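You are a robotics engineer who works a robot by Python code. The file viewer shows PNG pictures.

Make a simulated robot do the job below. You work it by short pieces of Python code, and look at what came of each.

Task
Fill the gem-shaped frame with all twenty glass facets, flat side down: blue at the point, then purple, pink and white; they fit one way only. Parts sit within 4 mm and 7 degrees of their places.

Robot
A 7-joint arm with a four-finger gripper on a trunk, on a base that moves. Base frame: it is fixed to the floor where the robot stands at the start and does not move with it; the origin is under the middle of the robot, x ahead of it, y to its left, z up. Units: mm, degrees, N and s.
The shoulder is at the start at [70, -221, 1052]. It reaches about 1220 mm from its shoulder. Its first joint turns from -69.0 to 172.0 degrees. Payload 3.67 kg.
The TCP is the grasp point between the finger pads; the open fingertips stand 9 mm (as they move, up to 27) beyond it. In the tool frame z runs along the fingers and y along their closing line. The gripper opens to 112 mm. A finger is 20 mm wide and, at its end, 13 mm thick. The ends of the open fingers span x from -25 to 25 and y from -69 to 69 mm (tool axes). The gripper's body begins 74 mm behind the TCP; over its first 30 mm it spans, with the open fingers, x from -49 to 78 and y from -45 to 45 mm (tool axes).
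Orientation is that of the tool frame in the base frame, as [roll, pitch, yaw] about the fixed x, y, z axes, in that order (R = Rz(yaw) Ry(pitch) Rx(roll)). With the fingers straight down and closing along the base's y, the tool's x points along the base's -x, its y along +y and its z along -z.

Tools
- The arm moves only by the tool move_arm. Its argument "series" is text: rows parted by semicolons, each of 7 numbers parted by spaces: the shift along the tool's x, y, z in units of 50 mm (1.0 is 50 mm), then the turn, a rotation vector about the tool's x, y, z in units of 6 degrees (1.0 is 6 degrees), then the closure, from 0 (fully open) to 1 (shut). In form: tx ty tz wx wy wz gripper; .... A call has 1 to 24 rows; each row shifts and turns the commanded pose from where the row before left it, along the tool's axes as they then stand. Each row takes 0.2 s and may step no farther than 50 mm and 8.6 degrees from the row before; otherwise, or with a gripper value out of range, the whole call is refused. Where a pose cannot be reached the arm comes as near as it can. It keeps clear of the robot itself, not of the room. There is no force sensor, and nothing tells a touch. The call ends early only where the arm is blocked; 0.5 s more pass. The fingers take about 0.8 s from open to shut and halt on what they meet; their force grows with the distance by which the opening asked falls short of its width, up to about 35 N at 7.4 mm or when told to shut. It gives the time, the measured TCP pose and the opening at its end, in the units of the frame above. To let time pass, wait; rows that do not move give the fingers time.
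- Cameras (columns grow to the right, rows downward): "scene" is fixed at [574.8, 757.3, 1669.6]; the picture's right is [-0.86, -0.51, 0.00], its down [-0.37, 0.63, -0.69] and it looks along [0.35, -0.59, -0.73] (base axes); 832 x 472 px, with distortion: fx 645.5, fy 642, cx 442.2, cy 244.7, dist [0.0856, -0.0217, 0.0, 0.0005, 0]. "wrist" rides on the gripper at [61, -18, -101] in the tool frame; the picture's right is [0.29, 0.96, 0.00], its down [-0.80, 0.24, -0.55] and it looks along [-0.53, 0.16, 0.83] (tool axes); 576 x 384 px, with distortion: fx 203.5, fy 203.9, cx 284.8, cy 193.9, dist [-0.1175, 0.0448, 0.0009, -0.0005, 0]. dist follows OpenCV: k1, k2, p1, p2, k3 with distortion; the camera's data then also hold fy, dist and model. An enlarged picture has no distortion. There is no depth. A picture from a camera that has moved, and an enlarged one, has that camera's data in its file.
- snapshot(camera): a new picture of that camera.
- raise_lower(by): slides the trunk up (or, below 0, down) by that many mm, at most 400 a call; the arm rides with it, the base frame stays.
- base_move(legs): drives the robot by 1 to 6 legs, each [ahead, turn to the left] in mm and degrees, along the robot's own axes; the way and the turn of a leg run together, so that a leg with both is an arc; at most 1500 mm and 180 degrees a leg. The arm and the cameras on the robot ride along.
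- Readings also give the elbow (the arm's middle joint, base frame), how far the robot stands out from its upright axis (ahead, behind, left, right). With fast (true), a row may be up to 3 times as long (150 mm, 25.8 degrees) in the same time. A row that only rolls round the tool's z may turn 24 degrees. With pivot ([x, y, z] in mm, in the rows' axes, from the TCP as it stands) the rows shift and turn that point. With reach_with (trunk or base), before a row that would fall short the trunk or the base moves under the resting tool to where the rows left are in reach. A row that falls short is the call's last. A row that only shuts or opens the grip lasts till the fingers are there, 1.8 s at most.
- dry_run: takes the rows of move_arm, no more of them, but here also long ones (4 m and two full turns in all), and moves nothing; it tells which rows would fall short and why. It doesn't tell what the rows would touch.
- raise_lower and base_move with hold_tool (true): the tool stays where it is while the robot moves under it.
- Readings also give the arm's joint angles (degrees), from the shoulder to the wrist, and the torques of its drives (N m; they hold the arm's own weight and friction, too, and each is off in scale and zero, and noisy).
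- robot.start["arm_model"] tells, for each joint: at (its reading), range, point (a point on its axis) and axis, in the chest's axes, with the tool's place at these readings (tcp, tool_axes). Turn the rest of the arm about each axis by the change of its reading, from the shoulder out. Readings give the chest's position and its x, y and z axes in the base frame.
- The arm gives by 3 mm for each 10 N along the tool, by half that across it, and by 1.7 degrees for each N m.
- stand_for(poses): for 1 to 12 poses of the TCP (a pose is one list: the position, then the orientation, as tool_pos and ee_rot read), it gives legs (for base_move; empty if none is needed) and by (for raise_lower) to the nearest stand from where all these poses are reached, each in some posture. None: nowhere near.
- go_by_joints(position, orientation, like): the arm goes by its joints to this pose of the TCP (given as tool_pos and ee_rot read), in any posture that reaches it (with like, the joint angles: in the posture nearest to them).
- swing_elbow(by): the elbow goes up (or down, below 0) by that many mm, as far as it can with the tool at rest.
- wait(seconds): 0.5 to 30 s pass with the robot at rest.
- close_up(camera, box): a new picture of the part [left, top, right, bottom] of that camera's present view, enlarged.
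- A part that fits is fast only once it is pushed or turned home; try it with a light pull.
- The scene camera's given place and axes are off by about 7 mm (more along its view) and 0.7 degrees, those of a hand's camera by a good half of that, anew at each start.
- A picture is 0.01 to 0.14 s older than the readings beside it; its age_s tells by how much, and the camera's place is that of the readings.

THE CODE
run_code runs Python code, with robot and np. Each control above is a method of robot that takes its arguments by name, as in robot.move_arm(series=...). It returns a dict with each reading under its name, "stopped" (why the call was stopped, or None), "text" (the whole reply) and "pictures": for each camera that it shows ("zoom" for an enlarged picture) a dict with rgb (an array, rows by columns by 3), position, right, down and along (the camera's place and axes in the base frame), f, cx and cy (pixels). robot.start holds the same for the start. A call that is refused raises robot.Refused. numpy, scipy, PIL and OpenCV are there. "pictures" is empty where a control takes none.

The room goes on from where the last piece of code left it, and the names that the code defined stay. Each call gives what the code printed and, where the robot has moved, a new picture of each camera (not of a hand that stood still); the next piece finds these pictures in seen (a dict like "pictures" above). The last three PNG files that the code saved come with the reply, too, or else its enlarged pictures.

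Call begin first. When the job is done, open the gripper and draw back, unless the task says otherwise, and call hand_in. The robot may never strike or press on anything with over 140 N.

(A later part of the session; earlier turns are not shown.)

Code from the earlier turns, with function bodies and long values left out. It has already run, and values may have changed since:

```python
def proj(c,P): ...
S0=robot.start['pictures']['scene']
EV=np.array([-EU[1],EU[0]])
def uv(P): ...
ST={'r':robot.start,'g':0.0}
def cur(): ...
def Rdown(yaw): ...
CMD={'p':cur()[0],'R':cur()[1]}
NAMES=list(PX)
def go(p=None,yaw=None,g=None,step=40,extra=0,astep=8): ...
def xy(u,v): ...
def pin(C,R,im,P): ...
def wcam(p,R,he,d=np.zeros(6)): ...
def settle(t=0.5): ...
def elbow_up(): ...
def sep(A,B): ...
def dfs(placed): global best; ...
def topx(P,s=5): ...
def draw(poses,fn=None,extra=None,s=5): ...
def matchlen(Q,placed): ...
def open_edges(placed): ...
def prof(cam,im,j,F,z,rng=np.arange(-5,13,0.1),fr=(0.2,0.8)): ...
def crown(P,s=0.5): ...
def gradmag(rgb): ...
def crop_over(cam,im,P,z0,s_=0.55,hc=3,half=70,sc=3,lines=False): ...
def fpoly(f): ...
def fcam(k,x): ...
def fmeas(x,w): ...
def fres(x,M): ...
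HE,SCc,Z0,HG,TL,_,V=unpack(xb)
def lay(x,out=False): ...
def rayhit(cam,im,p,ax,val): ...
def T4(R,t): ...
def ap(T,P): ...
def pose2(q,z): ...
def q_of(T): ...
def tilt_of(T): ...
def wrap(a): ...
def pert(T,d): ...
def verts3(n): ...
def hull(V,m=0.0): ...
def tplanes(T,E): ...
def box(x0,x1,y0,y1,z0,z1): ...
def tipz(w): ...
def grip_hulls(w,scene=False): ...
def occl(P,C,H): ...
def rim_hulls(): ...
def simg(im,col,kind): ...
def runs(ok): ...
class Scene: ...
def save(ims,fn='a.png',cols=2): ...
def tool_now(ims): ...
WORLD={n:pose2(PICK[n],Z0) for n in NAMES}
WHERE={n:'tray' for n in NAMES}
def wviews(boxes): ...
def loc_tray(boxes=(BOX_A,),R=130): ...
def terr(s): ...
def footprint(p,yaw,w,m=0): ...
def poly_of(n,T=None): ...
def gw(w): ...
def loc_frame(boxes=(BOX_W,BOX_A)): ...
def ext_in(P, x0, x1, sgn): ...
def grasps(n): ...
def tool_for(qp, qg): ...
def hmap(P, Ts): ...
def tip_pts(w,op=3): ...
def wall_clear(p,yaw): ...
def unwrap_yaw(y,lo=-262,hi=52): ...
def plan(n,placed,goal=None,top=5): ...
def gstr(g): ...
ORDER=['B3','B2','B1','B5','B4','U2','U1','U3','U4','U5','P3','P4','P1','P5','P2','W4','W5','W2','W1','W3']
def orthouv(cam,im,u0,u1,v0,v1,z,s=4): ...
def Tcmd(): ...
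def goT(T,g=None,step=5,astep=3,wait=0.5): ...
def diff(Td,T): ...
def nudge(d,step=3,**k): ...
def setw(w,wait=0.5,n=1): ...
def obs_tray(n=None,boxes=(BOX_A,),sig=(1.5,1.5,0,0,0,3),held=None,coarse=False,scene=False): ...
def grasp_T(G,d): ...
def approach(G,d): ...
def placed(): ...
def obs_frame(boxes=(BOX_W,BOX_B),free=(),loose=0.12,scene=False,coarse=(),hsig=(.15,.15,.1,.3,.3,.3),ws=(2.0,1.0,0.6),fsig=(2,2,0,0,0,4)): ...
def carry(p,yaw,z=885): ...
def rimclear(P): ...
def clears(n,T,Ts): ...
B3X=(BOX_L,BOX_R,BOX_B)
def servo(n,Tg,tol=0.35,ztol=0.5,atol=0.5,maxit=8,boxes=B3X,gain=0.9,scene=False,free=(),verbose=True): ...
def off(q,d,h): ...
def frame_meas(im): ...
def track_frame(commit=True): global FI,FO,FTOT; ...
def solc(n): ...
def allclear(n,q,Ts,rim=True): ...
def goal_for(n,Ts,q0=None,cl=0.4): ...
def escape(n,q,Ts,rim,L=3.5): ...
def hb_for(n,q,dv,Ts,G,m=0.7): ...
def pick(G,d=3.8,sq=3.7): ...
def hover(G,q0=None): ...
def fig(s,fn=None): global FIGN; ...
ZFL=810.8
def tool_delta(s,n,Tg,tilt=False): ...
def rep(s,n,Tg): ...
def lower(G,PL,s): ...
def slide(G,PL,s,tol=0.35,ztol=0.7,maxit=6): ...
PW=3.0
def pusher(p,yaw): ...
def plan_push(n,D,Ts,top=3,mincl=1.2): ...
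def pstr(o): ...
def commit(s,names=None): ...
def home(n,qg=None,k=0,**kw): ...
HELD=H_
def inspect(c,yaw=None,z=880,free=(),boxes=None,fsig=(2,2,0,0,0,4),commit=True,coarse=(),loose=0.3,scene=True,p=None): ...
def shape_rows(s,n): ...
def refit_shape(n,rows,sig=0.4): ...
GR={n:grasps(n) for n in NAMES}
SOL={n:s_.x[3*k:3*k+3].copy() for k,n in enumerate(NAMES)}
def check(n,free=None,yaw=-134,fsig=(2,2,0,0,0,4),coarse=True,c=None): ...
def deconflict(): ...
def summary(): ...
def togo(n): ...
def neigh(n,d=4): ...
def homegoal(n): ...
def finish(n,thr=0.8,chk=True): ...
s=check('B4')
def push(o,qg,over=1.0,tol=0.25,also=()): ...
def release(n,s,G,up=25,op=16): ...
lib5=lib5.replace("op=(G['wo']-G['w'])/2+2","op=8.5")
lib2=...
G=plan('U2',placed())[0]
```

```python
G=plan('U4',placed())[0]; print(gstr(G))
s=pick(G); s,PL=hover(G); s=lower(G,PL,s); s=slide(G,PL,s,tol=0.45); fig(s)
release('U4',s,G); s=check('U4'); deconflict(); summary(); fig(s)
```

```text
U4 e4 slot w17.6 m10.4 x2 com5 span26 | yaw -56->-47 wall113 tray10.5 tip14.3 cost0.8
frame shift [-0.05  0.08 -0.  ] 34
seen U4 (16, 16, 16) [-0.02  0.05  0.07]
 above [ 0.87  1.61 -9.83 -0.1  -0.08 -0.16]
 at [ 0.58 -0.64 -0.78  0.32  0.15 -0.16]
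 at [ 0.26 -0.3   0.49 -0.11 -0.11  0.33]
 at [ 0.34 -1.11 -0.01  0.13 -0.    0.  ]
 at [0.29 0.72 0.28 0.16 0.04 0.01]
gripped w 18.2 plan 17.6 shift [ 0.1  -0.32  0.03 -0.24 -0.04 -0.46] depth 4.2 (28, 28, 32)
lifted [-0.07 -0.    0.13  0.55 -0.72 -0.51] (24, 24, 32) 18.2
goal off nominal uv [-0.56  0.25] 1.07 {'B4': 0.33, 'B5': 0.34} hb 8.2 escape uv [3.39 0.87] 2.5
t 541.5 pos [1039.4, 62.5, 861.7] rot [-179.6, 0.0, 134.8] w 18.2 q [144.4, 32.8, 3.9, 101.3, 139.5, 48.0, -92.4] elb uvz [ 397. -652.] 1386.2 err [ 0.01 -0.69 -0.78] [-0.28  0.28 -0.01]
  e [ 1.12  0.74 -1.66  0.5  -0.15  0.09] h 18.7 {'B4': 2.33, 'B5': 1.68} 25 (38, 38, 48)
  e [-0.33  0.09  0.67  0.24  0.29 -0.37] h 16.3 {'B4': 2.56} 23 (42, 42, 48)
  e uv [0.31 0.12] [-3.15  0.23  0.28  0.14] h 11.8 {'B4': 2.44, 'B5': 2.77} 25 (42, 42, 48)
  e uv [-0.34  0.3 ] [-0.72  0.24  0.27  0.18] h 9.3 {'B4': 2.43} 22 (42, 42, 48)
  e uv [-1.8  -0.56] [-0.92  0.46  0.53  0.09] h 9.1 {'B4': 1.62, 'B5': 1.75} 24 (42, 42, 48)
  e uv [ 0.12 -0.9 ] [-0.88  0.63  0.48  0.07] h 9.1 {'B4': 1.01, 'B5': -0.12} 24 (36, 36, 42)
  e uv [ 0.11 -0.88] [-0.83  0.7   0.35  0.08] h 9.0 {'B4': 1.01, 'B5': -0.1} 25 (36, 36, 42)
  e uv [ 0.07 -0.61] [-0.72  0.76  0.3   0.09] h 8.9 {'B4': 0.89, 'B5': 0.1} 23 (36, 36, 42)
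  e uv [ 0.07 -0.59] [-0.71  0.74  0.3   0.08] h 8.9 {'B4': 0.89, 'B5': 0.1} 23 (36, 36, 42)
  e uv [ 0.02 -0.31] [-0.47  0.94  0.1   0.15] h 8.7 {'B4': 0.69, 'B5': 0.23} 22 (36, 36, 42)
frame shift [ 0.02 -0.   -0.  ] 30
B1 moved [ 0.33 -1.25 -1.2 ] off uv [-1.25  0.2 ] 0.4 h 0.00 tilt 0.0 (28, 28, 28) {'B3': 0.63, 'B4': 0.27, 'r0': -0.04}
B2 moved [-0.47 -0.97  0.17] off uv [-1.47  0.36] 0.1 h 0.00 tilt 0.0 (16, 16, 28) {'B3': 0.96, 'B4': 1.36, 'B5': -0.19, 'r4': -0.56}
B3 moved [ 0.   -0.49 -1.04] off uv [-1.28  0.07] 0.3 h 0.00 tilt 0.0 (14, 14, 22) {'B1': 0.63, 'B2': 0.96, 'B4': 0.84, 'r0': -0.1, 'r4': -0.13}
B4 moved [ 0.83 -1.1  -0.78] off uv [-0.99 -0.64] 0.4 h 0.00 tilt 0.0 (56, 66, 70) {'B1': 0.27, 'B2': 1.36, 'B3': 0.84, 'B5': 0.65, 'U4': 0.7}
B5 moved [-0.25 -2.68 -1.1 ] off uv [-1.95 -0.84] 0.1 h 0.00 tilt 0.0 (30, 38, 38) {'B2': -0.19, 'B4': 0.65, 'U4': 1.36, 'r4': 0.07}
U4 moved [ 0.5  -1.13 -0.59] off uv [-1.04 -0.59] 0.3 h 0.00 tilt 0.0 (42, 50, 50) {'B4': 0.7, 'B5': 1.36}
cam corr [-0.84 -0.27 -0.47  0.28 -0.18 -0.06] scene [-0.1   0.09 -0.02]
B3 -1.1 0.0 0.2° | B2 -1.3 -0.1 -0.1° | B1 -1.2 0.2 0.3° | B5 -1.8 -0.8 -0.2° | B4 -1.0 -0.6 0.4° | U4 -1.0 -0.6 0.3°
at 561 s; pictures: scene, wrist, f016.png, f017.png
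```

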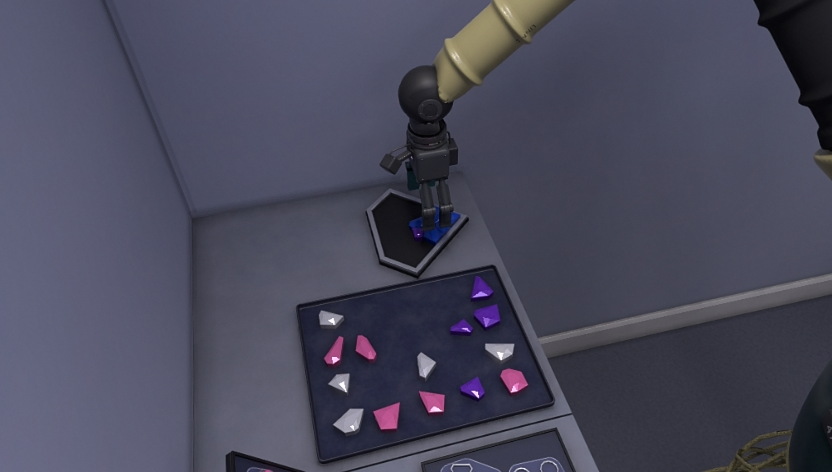

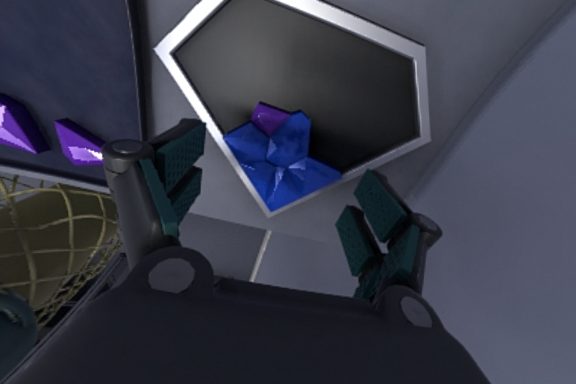

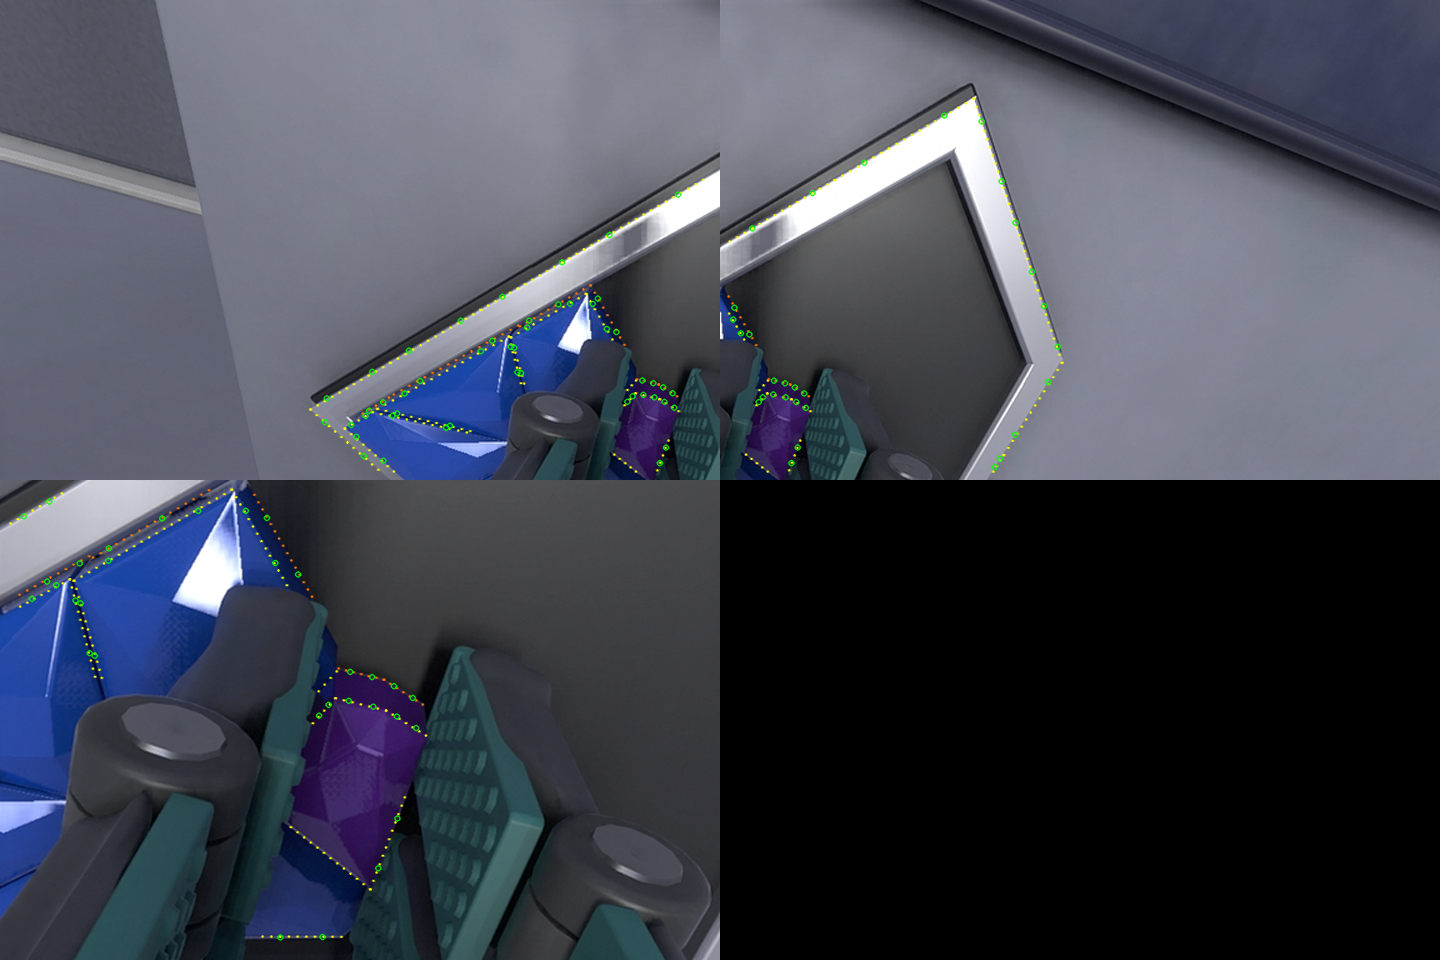

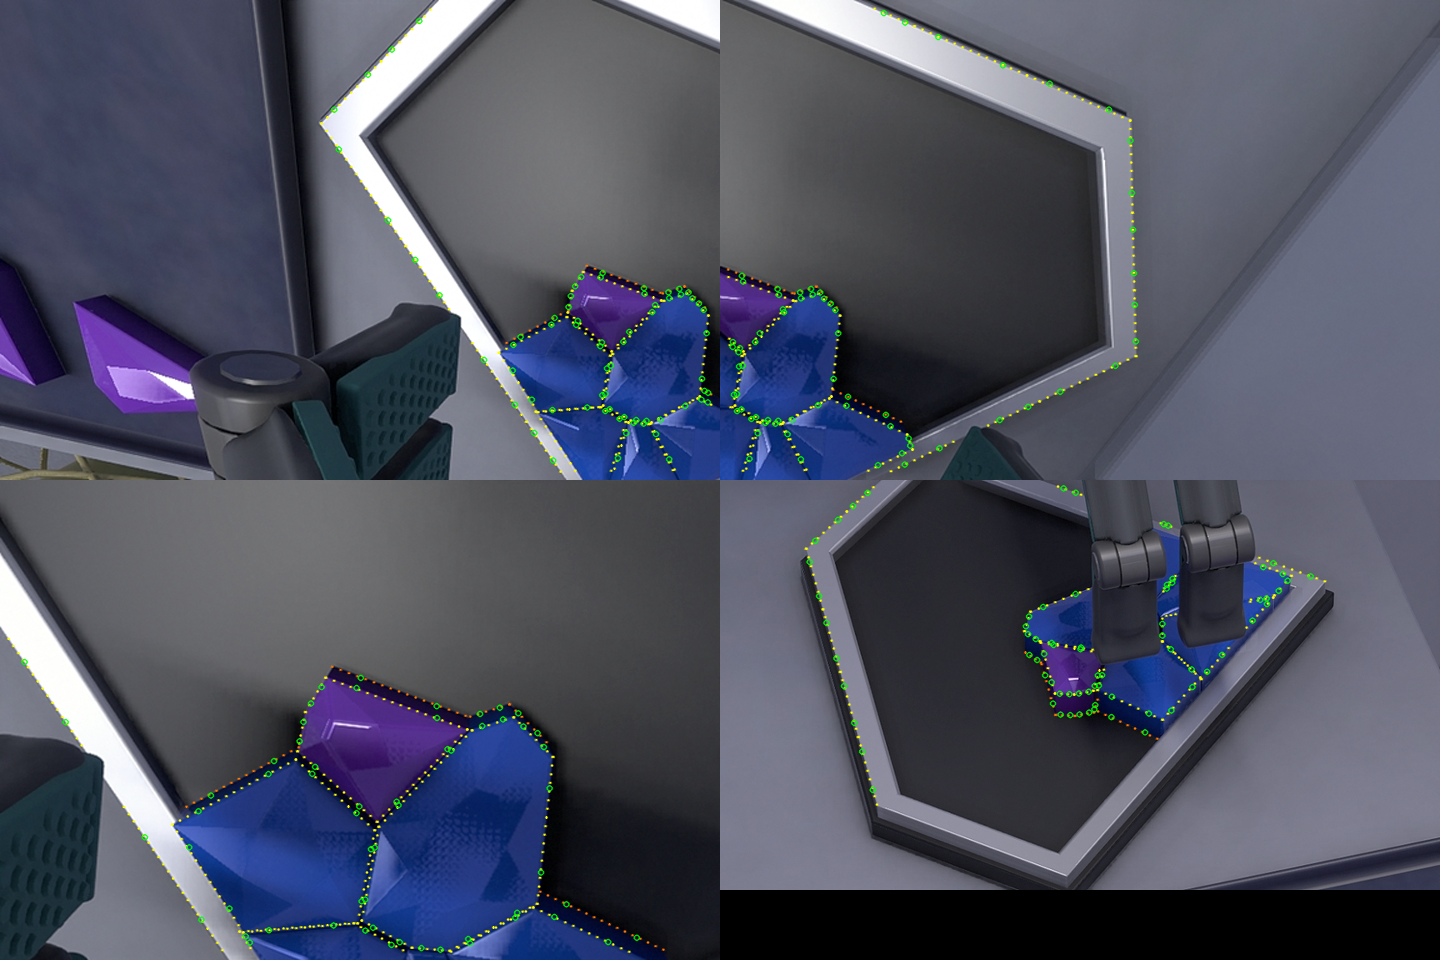

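```python
for n in ['U2','U5','U3','U1']: print(' || '.join(gstr(g) for g in plan(n,placed(),top=2)))
for n in ['U2','U3','U1']:
    qp=q_of(WORLD[n])
    for g in GR[n]:
        if g['kind']=='slot':
            p0,y0=tool_for(qp,g['q']); p1,y1=tool_for(SOL[n],g['q']); F=footprint(p0,y0,g['wo']+6); q=uv(np.vstack(F))
            print(n,g['j'],'com%.1f y0 %.0f y1 %.0f wall %.0f'%(g['com'],y0,y1,wall_clear(p1,y1)),min((round(sep(f,poly_of(m)),1),m) for f in F for m in NAMES if m!=n),q.min(0))
```

```text
U2 e4 pad w26.9 m8.1 x-4 com4 span27 | yaw -111->-181 wall123 tray8.6 tip14.3 cost2.8 || U2 e1 pad w25.3 m12.3 x-10 com2 span32 | yaw -154->-224 wall94 tray2.9 tip14.3 cost2.8
U5 e1 slot w26.6 m12.6 x1 com2 span29 | yaw 5->-102 wall137 tray4.2 tip14.3 cost-0.2 || U5 e1 slot w26.6 m12.6 x-1 com2 span29 | yaw -175->-282 wall110 tray4.2 tip14.3 cost-0.2
U3 e4 pad w38.4 m3.7 x0 com13 span39 | yaw -130->-131 wall63 tray5.3 tip14.3 cost6.9 || U3 e4 pad w38.4 m3.7 x-2 com13 span39 | yaw -130->-131 wall63 tray5.3 tip14.3 cost7.1
U1 e2 pad w39.9 m9.8 x-0 com8 span39 | yaw -25->-131 wall23 tray1.3 tip13.5 cost3.7 || U1 e2 pad w39.9 m9.4 x8 com8 span39 | yaw -25->-131 wall23 tray3.9 tip14.3 cost3.8
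U2 1 com2.0 y0 26 y1 -44 wall 148 (np.float64(-8.7), 'U3') [ 713.44 -512.54]
U2 1 com2.0 y0 -154 y1 136 wall 106 (np.float64(-8.7), 'U3') [ 713.44 -512.54]
U3 2 com12.8 y0 61 y1 60 wall 48 (np.float64(1.4), 'U1') [ 676.43 -524.97]
U3 2 com12.8 y0 -119 y1 -120 wall 59 (np.float64(1.4), 'U1') [ 676.43 -524.97]
U3 3 com3.4 y0 127 y1 127 wall 8 (np.float64(-7.7), 'U2') [ 660.55 -521.39]
U3 3 com3.4 y0 -53 y1 -53 wall 53 (np.float64(-7.7), 'U2') [ 660.55 -521.39]
U1 0 com2.4 y0 41 y1 -65 wall 26 (np.float64(-1.9), 'U3') [ 666.77 -590.62]
U1 0 com2.4 y0 -139 y1 115 wall -21 (np.float64(-1.9), 'U3') [ 666.77 -590.62]
U1 2 com7.6 y0 155 y1 49 wall 27 (np.float64(1.5), 'U3') [ 650.78 -574.18]
U1 2 com7.6 y0 -25 y1 -131 wall 27 (np.float64(1.5), 'U3') [ 650.78 -574.18]
U1 4 com2.3 y0 -71 y1 -176 wall 11 (np.float64(-0.5), 'U3') [ 651.94 -577.72]
U1 4 com2.3 y0 109 y1 4 wall 21 (np.float64(-0.5), 'U3') [ 651.94 -577.72]
at 561 s; pictures: none, as the robot has not moved
```

```python
G=[g for g in plan('U2',placed()) if g['com']<2.5][0]; print(gstr(G))
s=pick(G); s,PL=hover(G); s=lower(G,PL,s); s=slide(G,PL,s,tol=0.45,ztol=1.0); fig(s)
release('U2',s,G); s=check('U2'); deconflict(); summary(); fig(s)
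```

```text
U2 e1 pad w25.3 m12.3 x-10 com2 span32 | yaw -154->-224 wall94 tray2.9 tip14.3 cost2.8
frame shift [-0.06  0.08  0.  ] 30
seen U2 (14, 14, 14) [0.05 0.17 0.19]
 above [ 0.04 -0.26 -9.54  0.   -0.05  0.25]
 at [-0.14  0.67  0.26  0.06 -0.14  0.27]
gripped w 25.2 plan 25.3 shift [ 0.72 -0.69 -0.02  0.04 -0.01  0.14] depth 3.8 (22, 22, 24)
lifted [ 0.07 -0.14  0.05  0.54  0.37  0.17] (16, 16, 24) 25.2
goal off nominal uv [-1.08 -0.85] -0.07 {'B5': 1.14, 'U4': 0.43, 'r4': 0.64} hb 7.8 escape uv [2.71 2.22] 2.5
t 584.0 pos [1011.4, 70.4, 863.7] rot [179.7, -0.1, -43.6] w 25.2 q [146.2, 30.2, 2.1, 105.1, 141.4, 45.2, 86.7] elb uvz [ 404. -631.] 1402.4 err [-2.64 -1.12 -0.07] [-0.29  0.14  0.53]
  e [ 1.58  0.69 -3.    0.54  0.06 -0.44] h 20.0 {'r4': -0.81} 22 (20, 20, 28)
  e [0.54 0.13 0.51 0.07 0.17 0.04] h 16.5 {'r4': 0.3} 22 (22, 22, 28)
  e uv [0.19 0.01] [-2.07  0.07  0.07  0.04] h 10.3 {'U4': 2.64, 'r4': 0.71} 22 (18, 18, 28)
  e uv [-0.77  1.56] [-0.47  0.17  0.09  0.05] h 8.7 {'U4': 1.04, 'r4': 2.5} 22 (16, 16, 28)
  e uv [-1.04 -1.68] [-0.61  0.37  0.14 -0.  ] h 8.4 {'U4': 2.04, 'r4': 0.11} 21 (14, 14, 28)
  e uv [-0.39 -1.13] [-0.78  0.56 -0.18  0.13] h 8.6 {'B5': 2.74, 'U4': 1.44, 'r4': 0.05} 21 (12, 12, 28)
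  e uv [-0.18 -0.88] [-0.8   0.48 -0.24  0.18] h 8.6 {'B5': 2.47, 'U4': 1.12, 'r4': 0.08} 20 (16, 16, 28)
  e uv [-0.25 -0.79] [-0.8   0.61 -0.26  0.16] h 8.6 {'B5': 2.48, 'U4': 1.02, 'r4': 0.2} 19 (16, 16, 28)
  e uv [-0.08 -0.25] [-1.04  0.48 -0.06  0.34] h 8.8 {'B5': 2.08, 'U4': 0.56, 'r4': 0.45} 16 (14, 18, 22)
  e uv [-0.44  1.4 ] [-0.79  0.22 -0.23 -0.28] h 8.6 {'B5': 0.45, 'U4': -0.96, 'r4': 1.91} 22 (14, 14, 22)
  e uv [0.61 1.04] [-1.19  0.31 -0.49 -0.12] h 9.0 {'B5': -0.04, 'U4': -0.67, 'r4': 0.98} 21 (12, 12, 16)
frame shift [ 0.   -0.01  0.01] 32
B1 moved [ 0.02 -0.36  0.03] off uv [-1.48 -0.05] 0.3 h 0.00 tilt 0.0 (2, 2, 18) {'B3': 0.57, 'B4': 0.68, 'r0': -0.37}
U2 moved [1.08 0.47 3.09] off uv [-0.6  -2.34] 3.1 h 0.00 tilt 0.0 (40, 44, 48) {'B5': 2.35, 'U4': 0.76, 'r4': 1.38}
B5 moved [ 2.56 -2.59  0.06] off uv [-1.85 -4.42] -0.1 h 0.00 tilt 0.0 (30, 30, 36) {'B2': -1.4, 'B4': -2.95, 'U2': 2.35, 'U4': 0.47, 'r4': 2.73}
U4 moved [ 1.21 -1.15 -0.38] off uv [-1.02 -2.26] -0.1 h 0.00 tilt 0.0 (48, 54, 54) {'B4': -1.15, 'U2': 0.76, 'B5': 0.47}
cam corr [-0.24 -1.4  -0.49  0.58 -0.05 -0.12] scene [ 0.01 -0.01 -0.02]
B3 -1.1 0.0 0.1° | B2 -1.6 -0.6 0.4° | B1 -1.4 0.1 -0.0° | B5 -1.4 -2.8 0.6° | B4 -0.4 -1.8 0.7° | U2 -0.6 -2.3 3.1° | U4 -0.9 -2.1 0.1°
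at 609 s; pictures: scene, wrist, f018.png, f019.png
```

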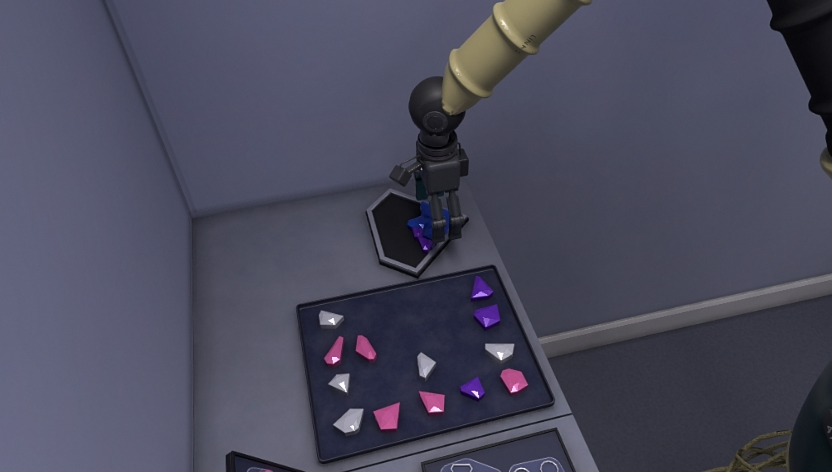

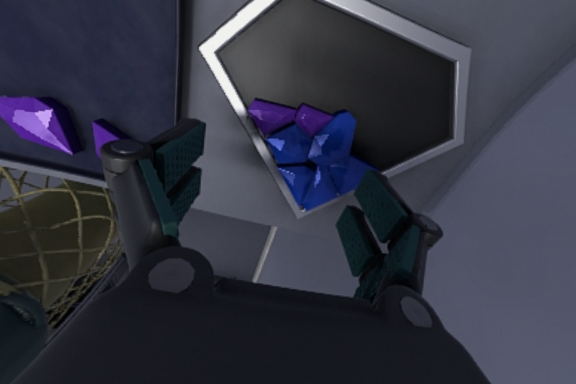

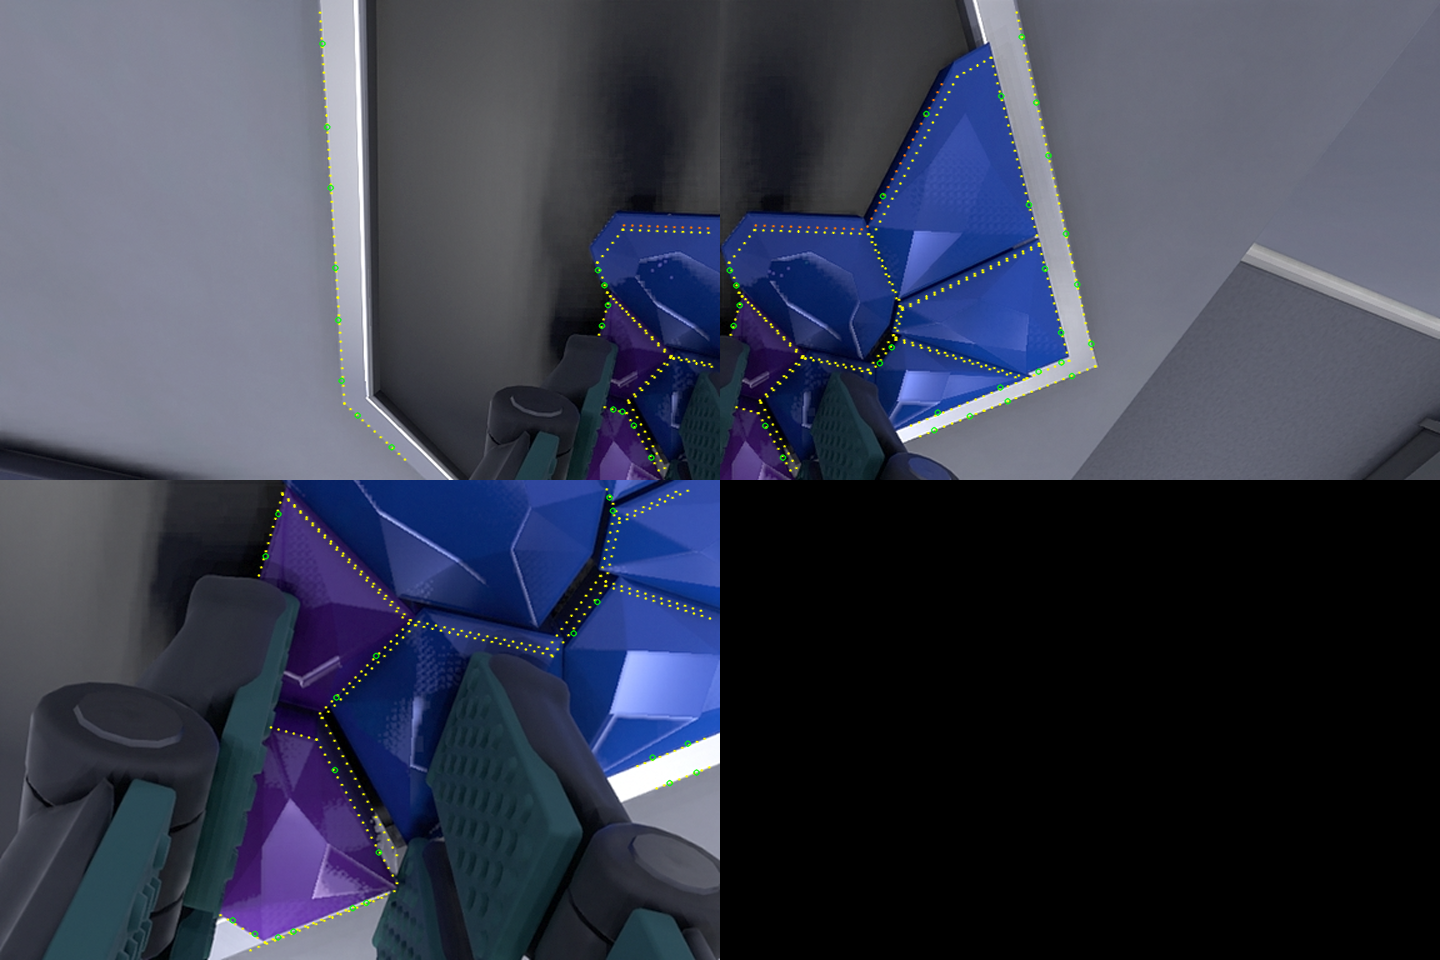

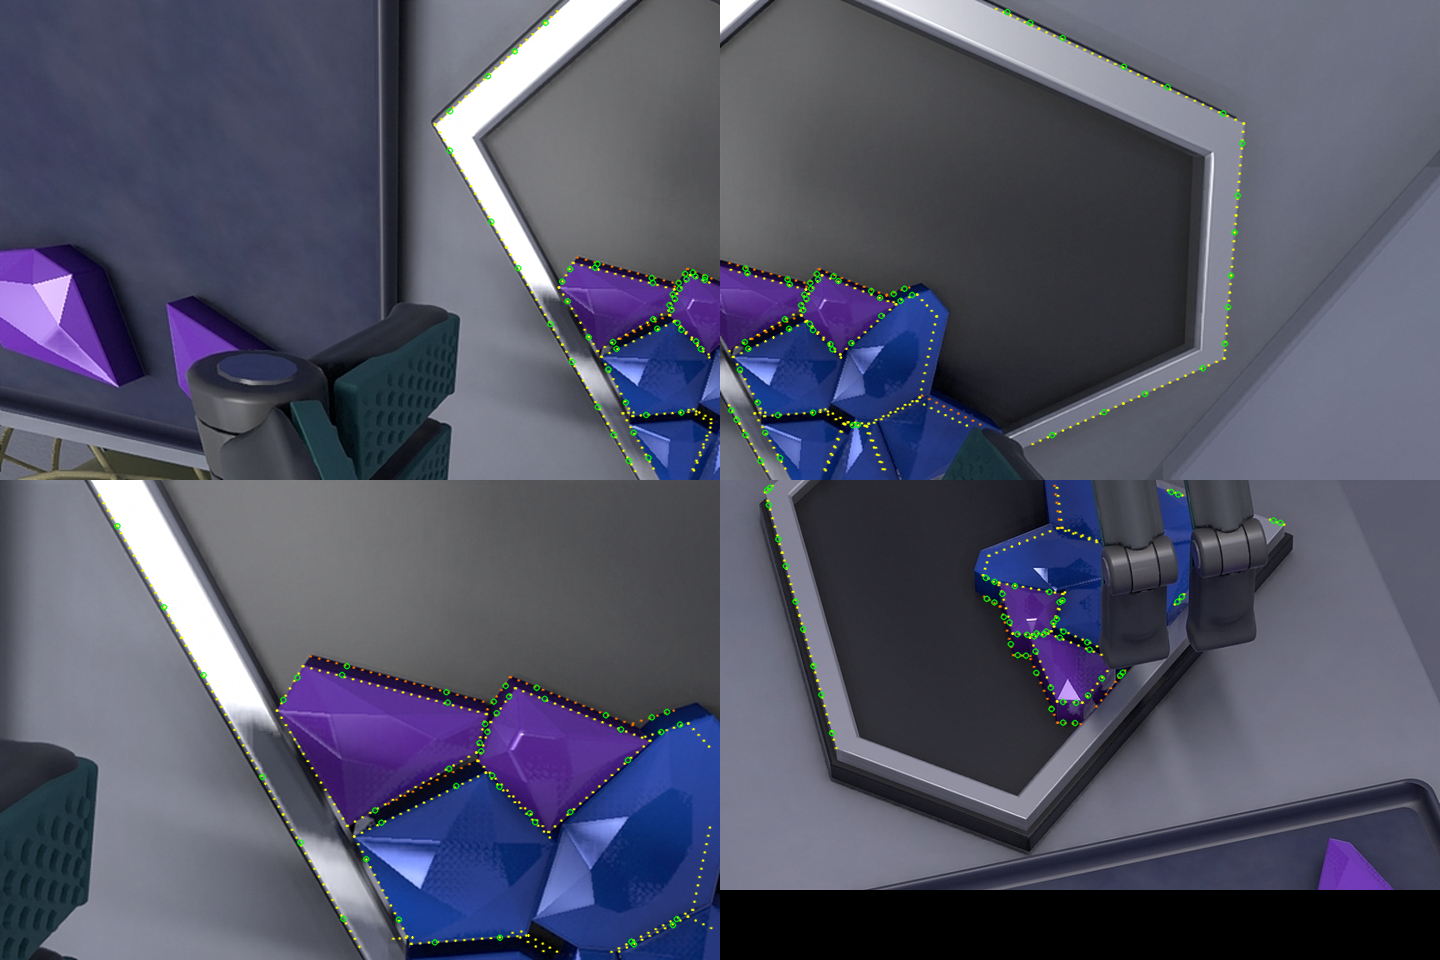

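```python
def survey(c=None,yaw=-134,z=890,rng=(4,6),coarse=None,fsig=(2,2,0,0,0,4),do_commit=True,show=True):
    ns=list(placed()); c=np.mean([SOL[m][:2] for m in ns],0) if c is None else c
    if CMD['p'][2]<875: go([*CMD['p'][:2],880],step=8)
    if uv(CMD['p'])[0,1]<-750: go(CMD['p']+np.r_[EV*(-750-uv(CMD['p'])[0,1]),0],step=20)
    R=Rdown(yaw); o=R@np.array([65-0.12*(z+101-822),-17,0]); p=np.array([c[0]-o[0],c[1]-o[1],z])
    while uv(p)[0,1]<-765: p=p+np.r_[3*EV,0]
    if abs(yaw-CMD['yaw'])>5: go(None,yaw)
    go(p,yaw,step=20); go(None,None,0.0); elbow_up(); settle(); track_frame()
    cam=wcam(*cur(),HE); im0={'f':203.5,'cx':284.8,'cy':193.9}; q=pin(*cam,im0,np.array([[*SOL[m][:2],ZFL+HG] for m in ns])); lo,hi=q.min(0)-25,q.max(0)+25
    bx=[[72,0,504,288]]; W,H=168,112
    for x0 in np.linspace(lo[0],max(lo[0],hi[0]-W),int(np.ceil((hi[0]-lo[0])/W))):
        for y0 in np.linspace(lo[1],max(lo[1],hi[1]-H),int(np.ceil((hi[1]-lo[1])/H))):
            a,b=int(np.clip(x0,0,576-W)),int(np.clip(y0,0,384-H)); bx.append([a,b,a+W,b+H])
    s=obs_frame(bx,free=ns,fsig=fsig,coarse=ns if coarse is None else coarse,crng=rng,scene=proj(S0,[*c,ZFL])[0])
    print('fit',{m:'%d/%d'%(s.nobs(m)[0],s.nobs(m)[2]) for m in ns},'cam',s.x[:3])
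    if do_commit: commit(s); deconflict(); summary()
    return s
s=survey(); fig(s)
```

```text
frame shift [ 0.   -0.04  0.01] 34
fit {'B1': '32/34', 'B2': '28/42', 'B3': '24/30', 'B4': '52/62', 'U2': '40/46', 'B5': '33/42', 'U4': '33/38'} cam [-0.16  0.26  0.48]
B3 2.1 -2.9 -0.3° | B2 -4.9 -3.5 -0.1° | B1 2.4 -3.1 0.1° | B5 -1.7 -4.2 -0.1° | B4 1.9 -3.5 0.1° | U2 -0.5 -2.2 3.1° | U4 -0.9 -2.1 -0.2°
at 611 s; pictures: scene, wrist, f020.png
```

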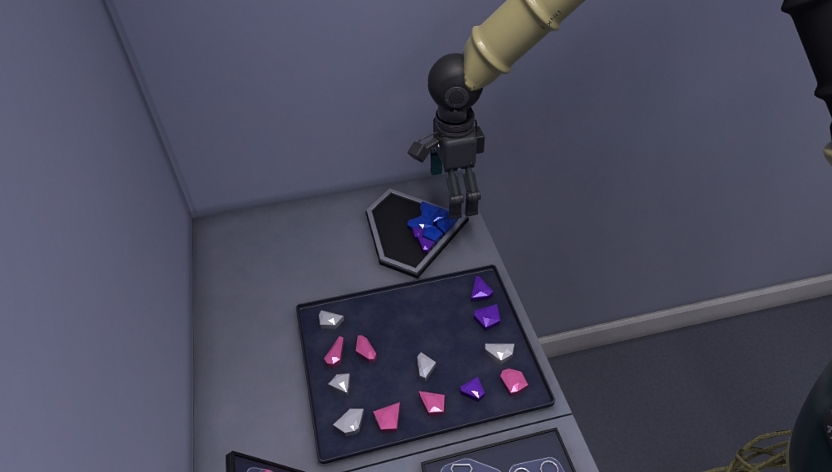

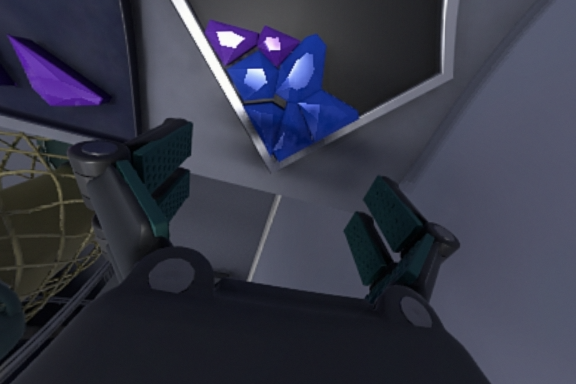

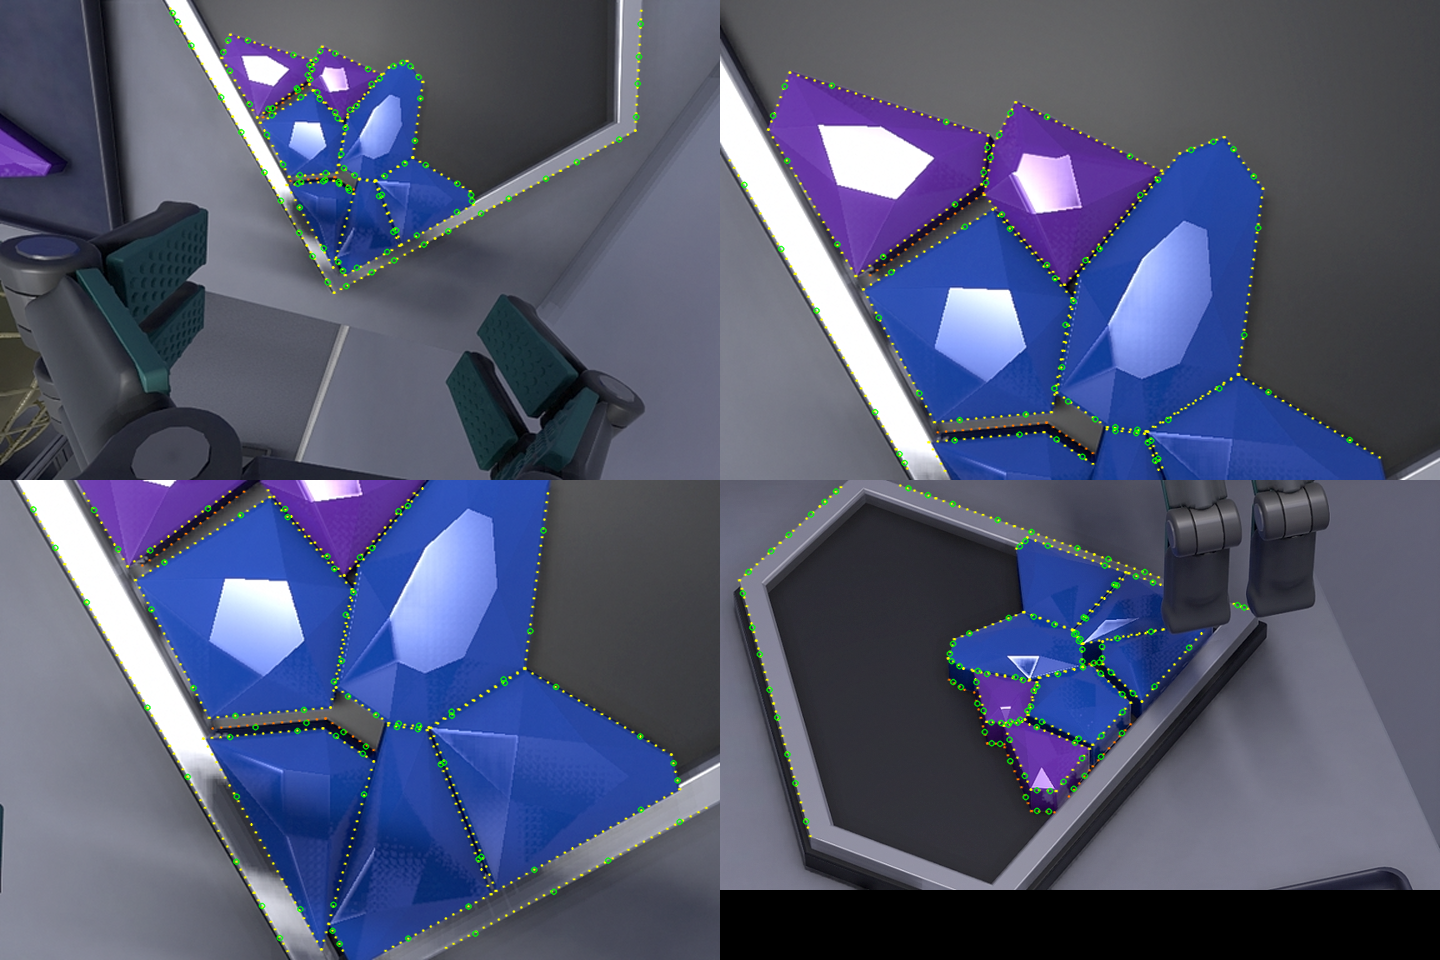

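```python
s=home('B1',homegoal('B1'),over=0.8); s=survey(); fig(s)
```

```text
to go uv [-3.27  3.38] -0.1
  B1 edge 0 face -y yaw -53 lever -3.9 clear 6.0 L 4.7 ang 37 cost 1.3
  B1 edge 0 face -y yaw -53 lever -5.9 clear 6.0 L 4.7 ang 37 cost 1.3
  B1 edge 0 face -y yaw -53 lever -7.9 clear 6.0 L 4.7 ang 37 cost 1.3
  push rem 3.6(h7.2) 2.5(h7.2) 0.8(h7.4) -0.5(h7.3)
frame shift [ 0.   -0.04  0.01] 34
fit {'B1': '24/28', 'B2': '22/38', 'B3': '22/36', 'B4': '56/62', 'U2': '40/46', 'B5': '37/42', 'U4': '33/38'} cam [ 0.95 -0.37  0.29]
B3 -0.6 -0.1 0.1° | B2 -2.0 -0.8 -0.0° | B1 -1.1 -0.1 -0.0° | B5 -1.5 -4.0 -0.0° | B4 1.9 -3.5 0.4° | U2 -0.4 -2.2 3.0° | U4 -0.9 -2.2 -0.3°
at 639 s; pictures: scene, wrist, f021.png
```

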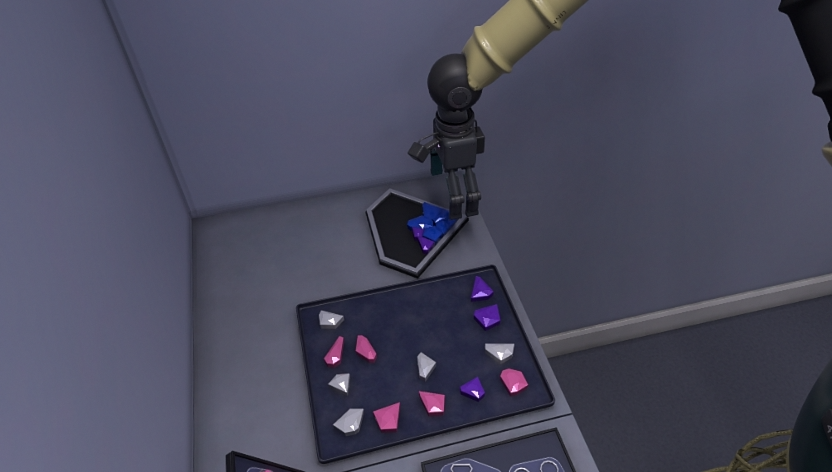

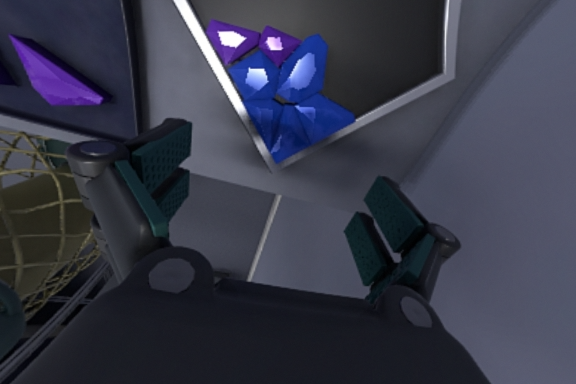

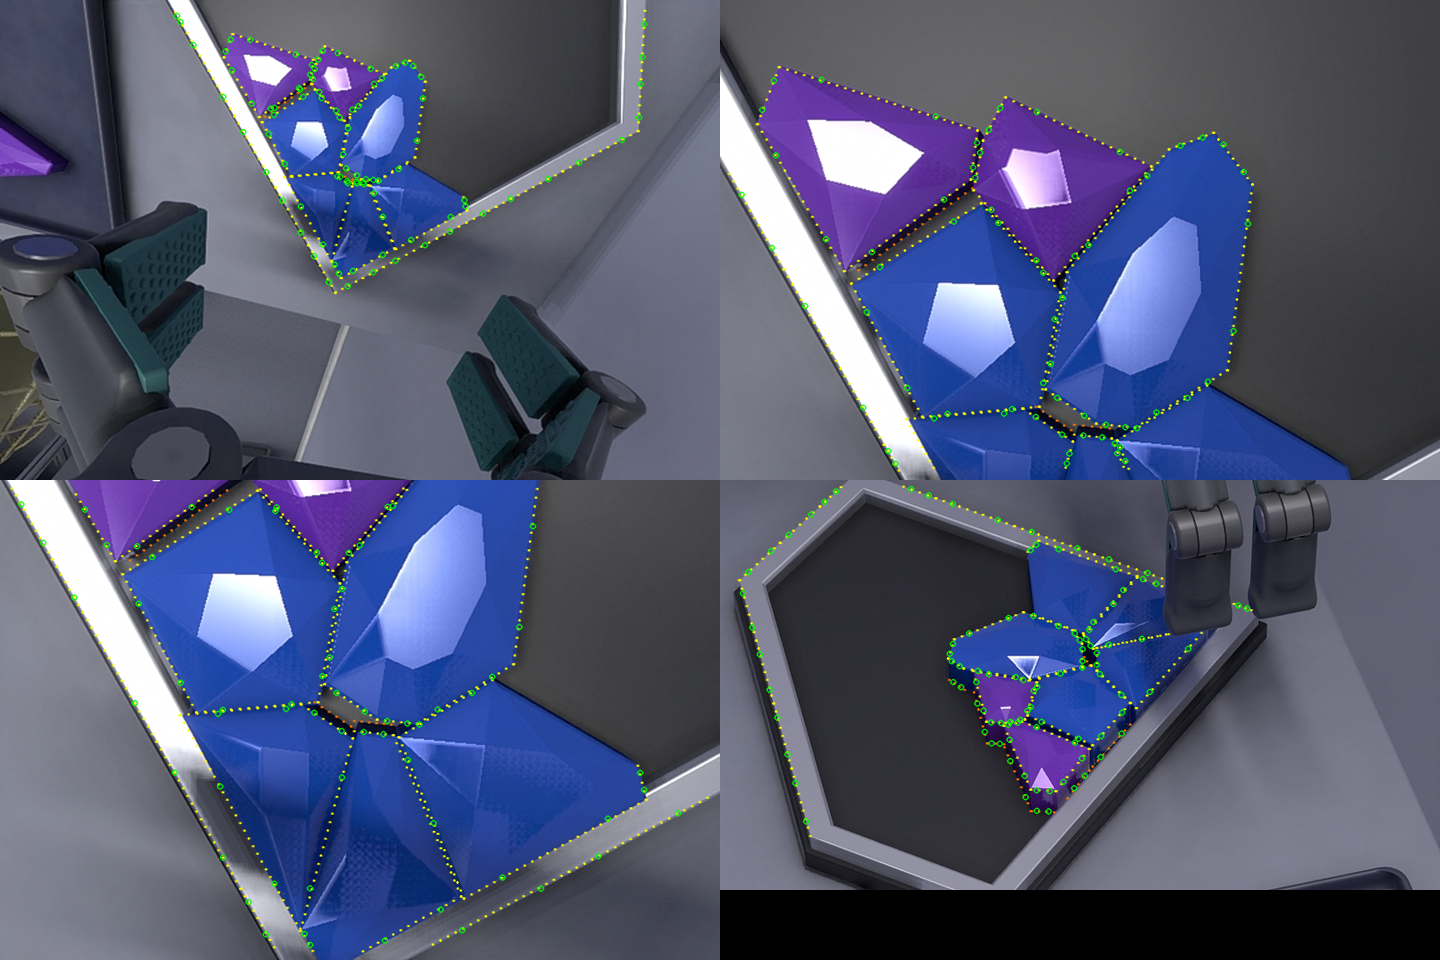

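```python
s=home('B4',homegoal('B4'),over=0.8); s=survey(); fig(s)
```

```text
to go uv [-3.09  3.45] -0.4
  B4 edge 5 face +x yaw -29 lever -10.4 clear 3.8 L 4.6 ang 27 cost 0.3
  B4 edge 5 face +x yaw -29 lever -9.1 clear 5.8 L 4.6 ang 27 cost 0.3
  B4 edge 5 face +x yaw -29 lever -7.1 clear 6.0 L 4.6 ang 27 cost 0.3
  push rem 4.9(h4.5) 2.2(h3.8) 2.0(h3.0) 0.6(h4.3) -1.2(h4.4)
frame shift [ 0.   -0.04  0.01] 34
fit {'B1': '33/40', 'B2': '24/36', 'B3': '20/26', 'B4': '59/62', 'U2': '37/38', 'B5': '33/40', 'U4': '31/38'} cam [-0.31  0.17  0.35]
B3 -0.6 -0.7 -0.2° | B2 -3.0 -1.6 -0.1° | B1 -1.0 -0.1 -0.3° | B5 0.1 1.1 0.5° | B4 -0.5 1.6 0.4° | U2 0.7 0.3 1.8° | U4 0.1 0.6 0.0°
at 672 s; pictures: scene, wrist, f022.png
```

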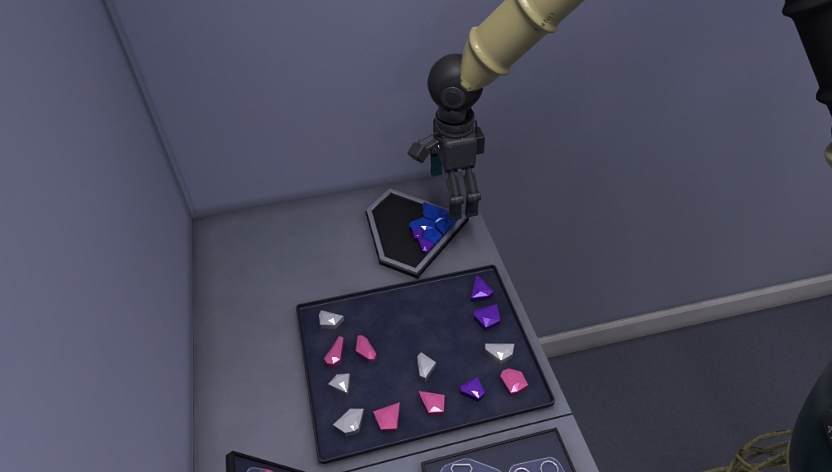

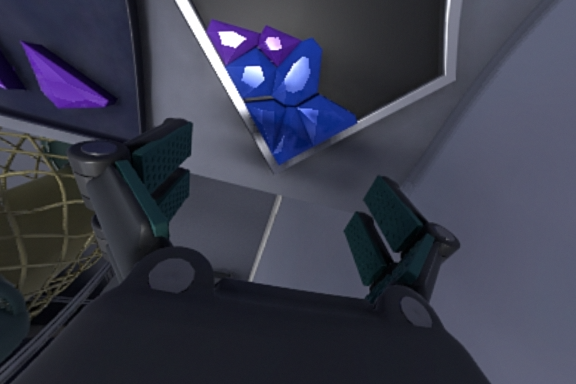

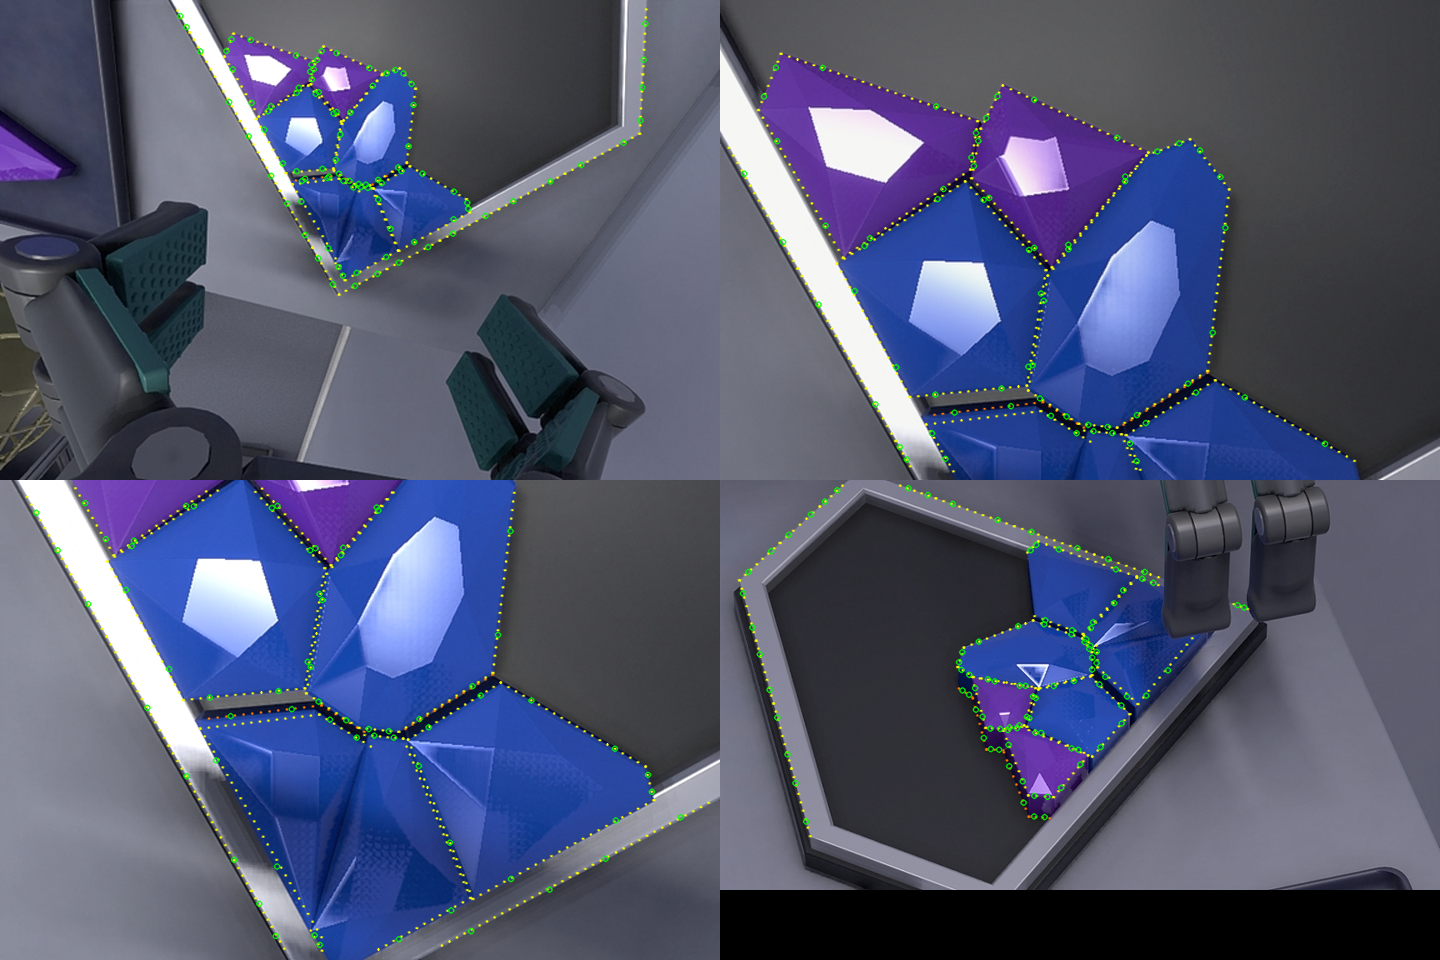

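```python
WORLD['B2']=pose2(np.r_[SOL['B2'][:2]+xy(-2,-0.8),SOL['B2'][2]],ZFL); deconflict()
yaw=-134; c=WORLD['W3'][:2,3]; p=c-Rdown(yaw)[:2,:2]@[15,-17]
go([*CMD['p'][:2],890]); go([*p,890],yaw,gw(25),step=30); elbow_up(); go([*p,855],step=6); settle()
s=obs_tray('W3'); nudge(np.r_[p-s.Tt[:2,3],0],step=1)
for z in np.arange(851,843,-0.7):
    goT(T4(CMD['R'],[*CMD['p'][:2],z]),step=0.7); s=obs_tray('W3'); print('%.1f tip %.2f'%(z,s.Tt[2,3]-tipz(25)-Z0),terr(s)[:5],ST['r']['joint torques'][0])
    if terr(s)[2]>2: break
nudge([0,0,25],step=4)
s=obs_tray('W3'); print(q_of(s.Ts['W3'])-q_of(WORLD['W3'])); WORLD['W3']=s.Ts['W3']
```

```text
851.0 tip 16.26 [-3.6  -2.64 -1.65 -0.19  0.12] 57.11
850.3 tip 15.36 [-3.4  -2.67 -1.85 -0.2   0.09] 56.68
849.6 tip 15.38 [-3.66 -2.1  -1.13 -0.19  0.08] 55.81
848.9 tip 15.29 [-4.19 -1.98 -0.51 -0.09  0.06] 53.01
848.2 tip 15.18 [-4.18 -2.13  0.08  0.09  0.08] 52.45
847.5 tip 15.12 [-4.16 -2.16  0.72  0.18  0.09] 50.32
846.8 tip 15.10 [-4.18 -2.17  1.39  0.21  0.08] 51.01
846.1 tip 14.83 [-4.79 -1.75  1.83  0.48  0.09] 46.2
845.4 tip 14.93 [-4.19 -2.11  2.62  0.44  0.19] 46.38
[-0.88  1.19  0.13]
at 692 s; pictures: scene, wrist, 1435_zoom.png, 1438_zoom.png, 1441_zoom.png
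```

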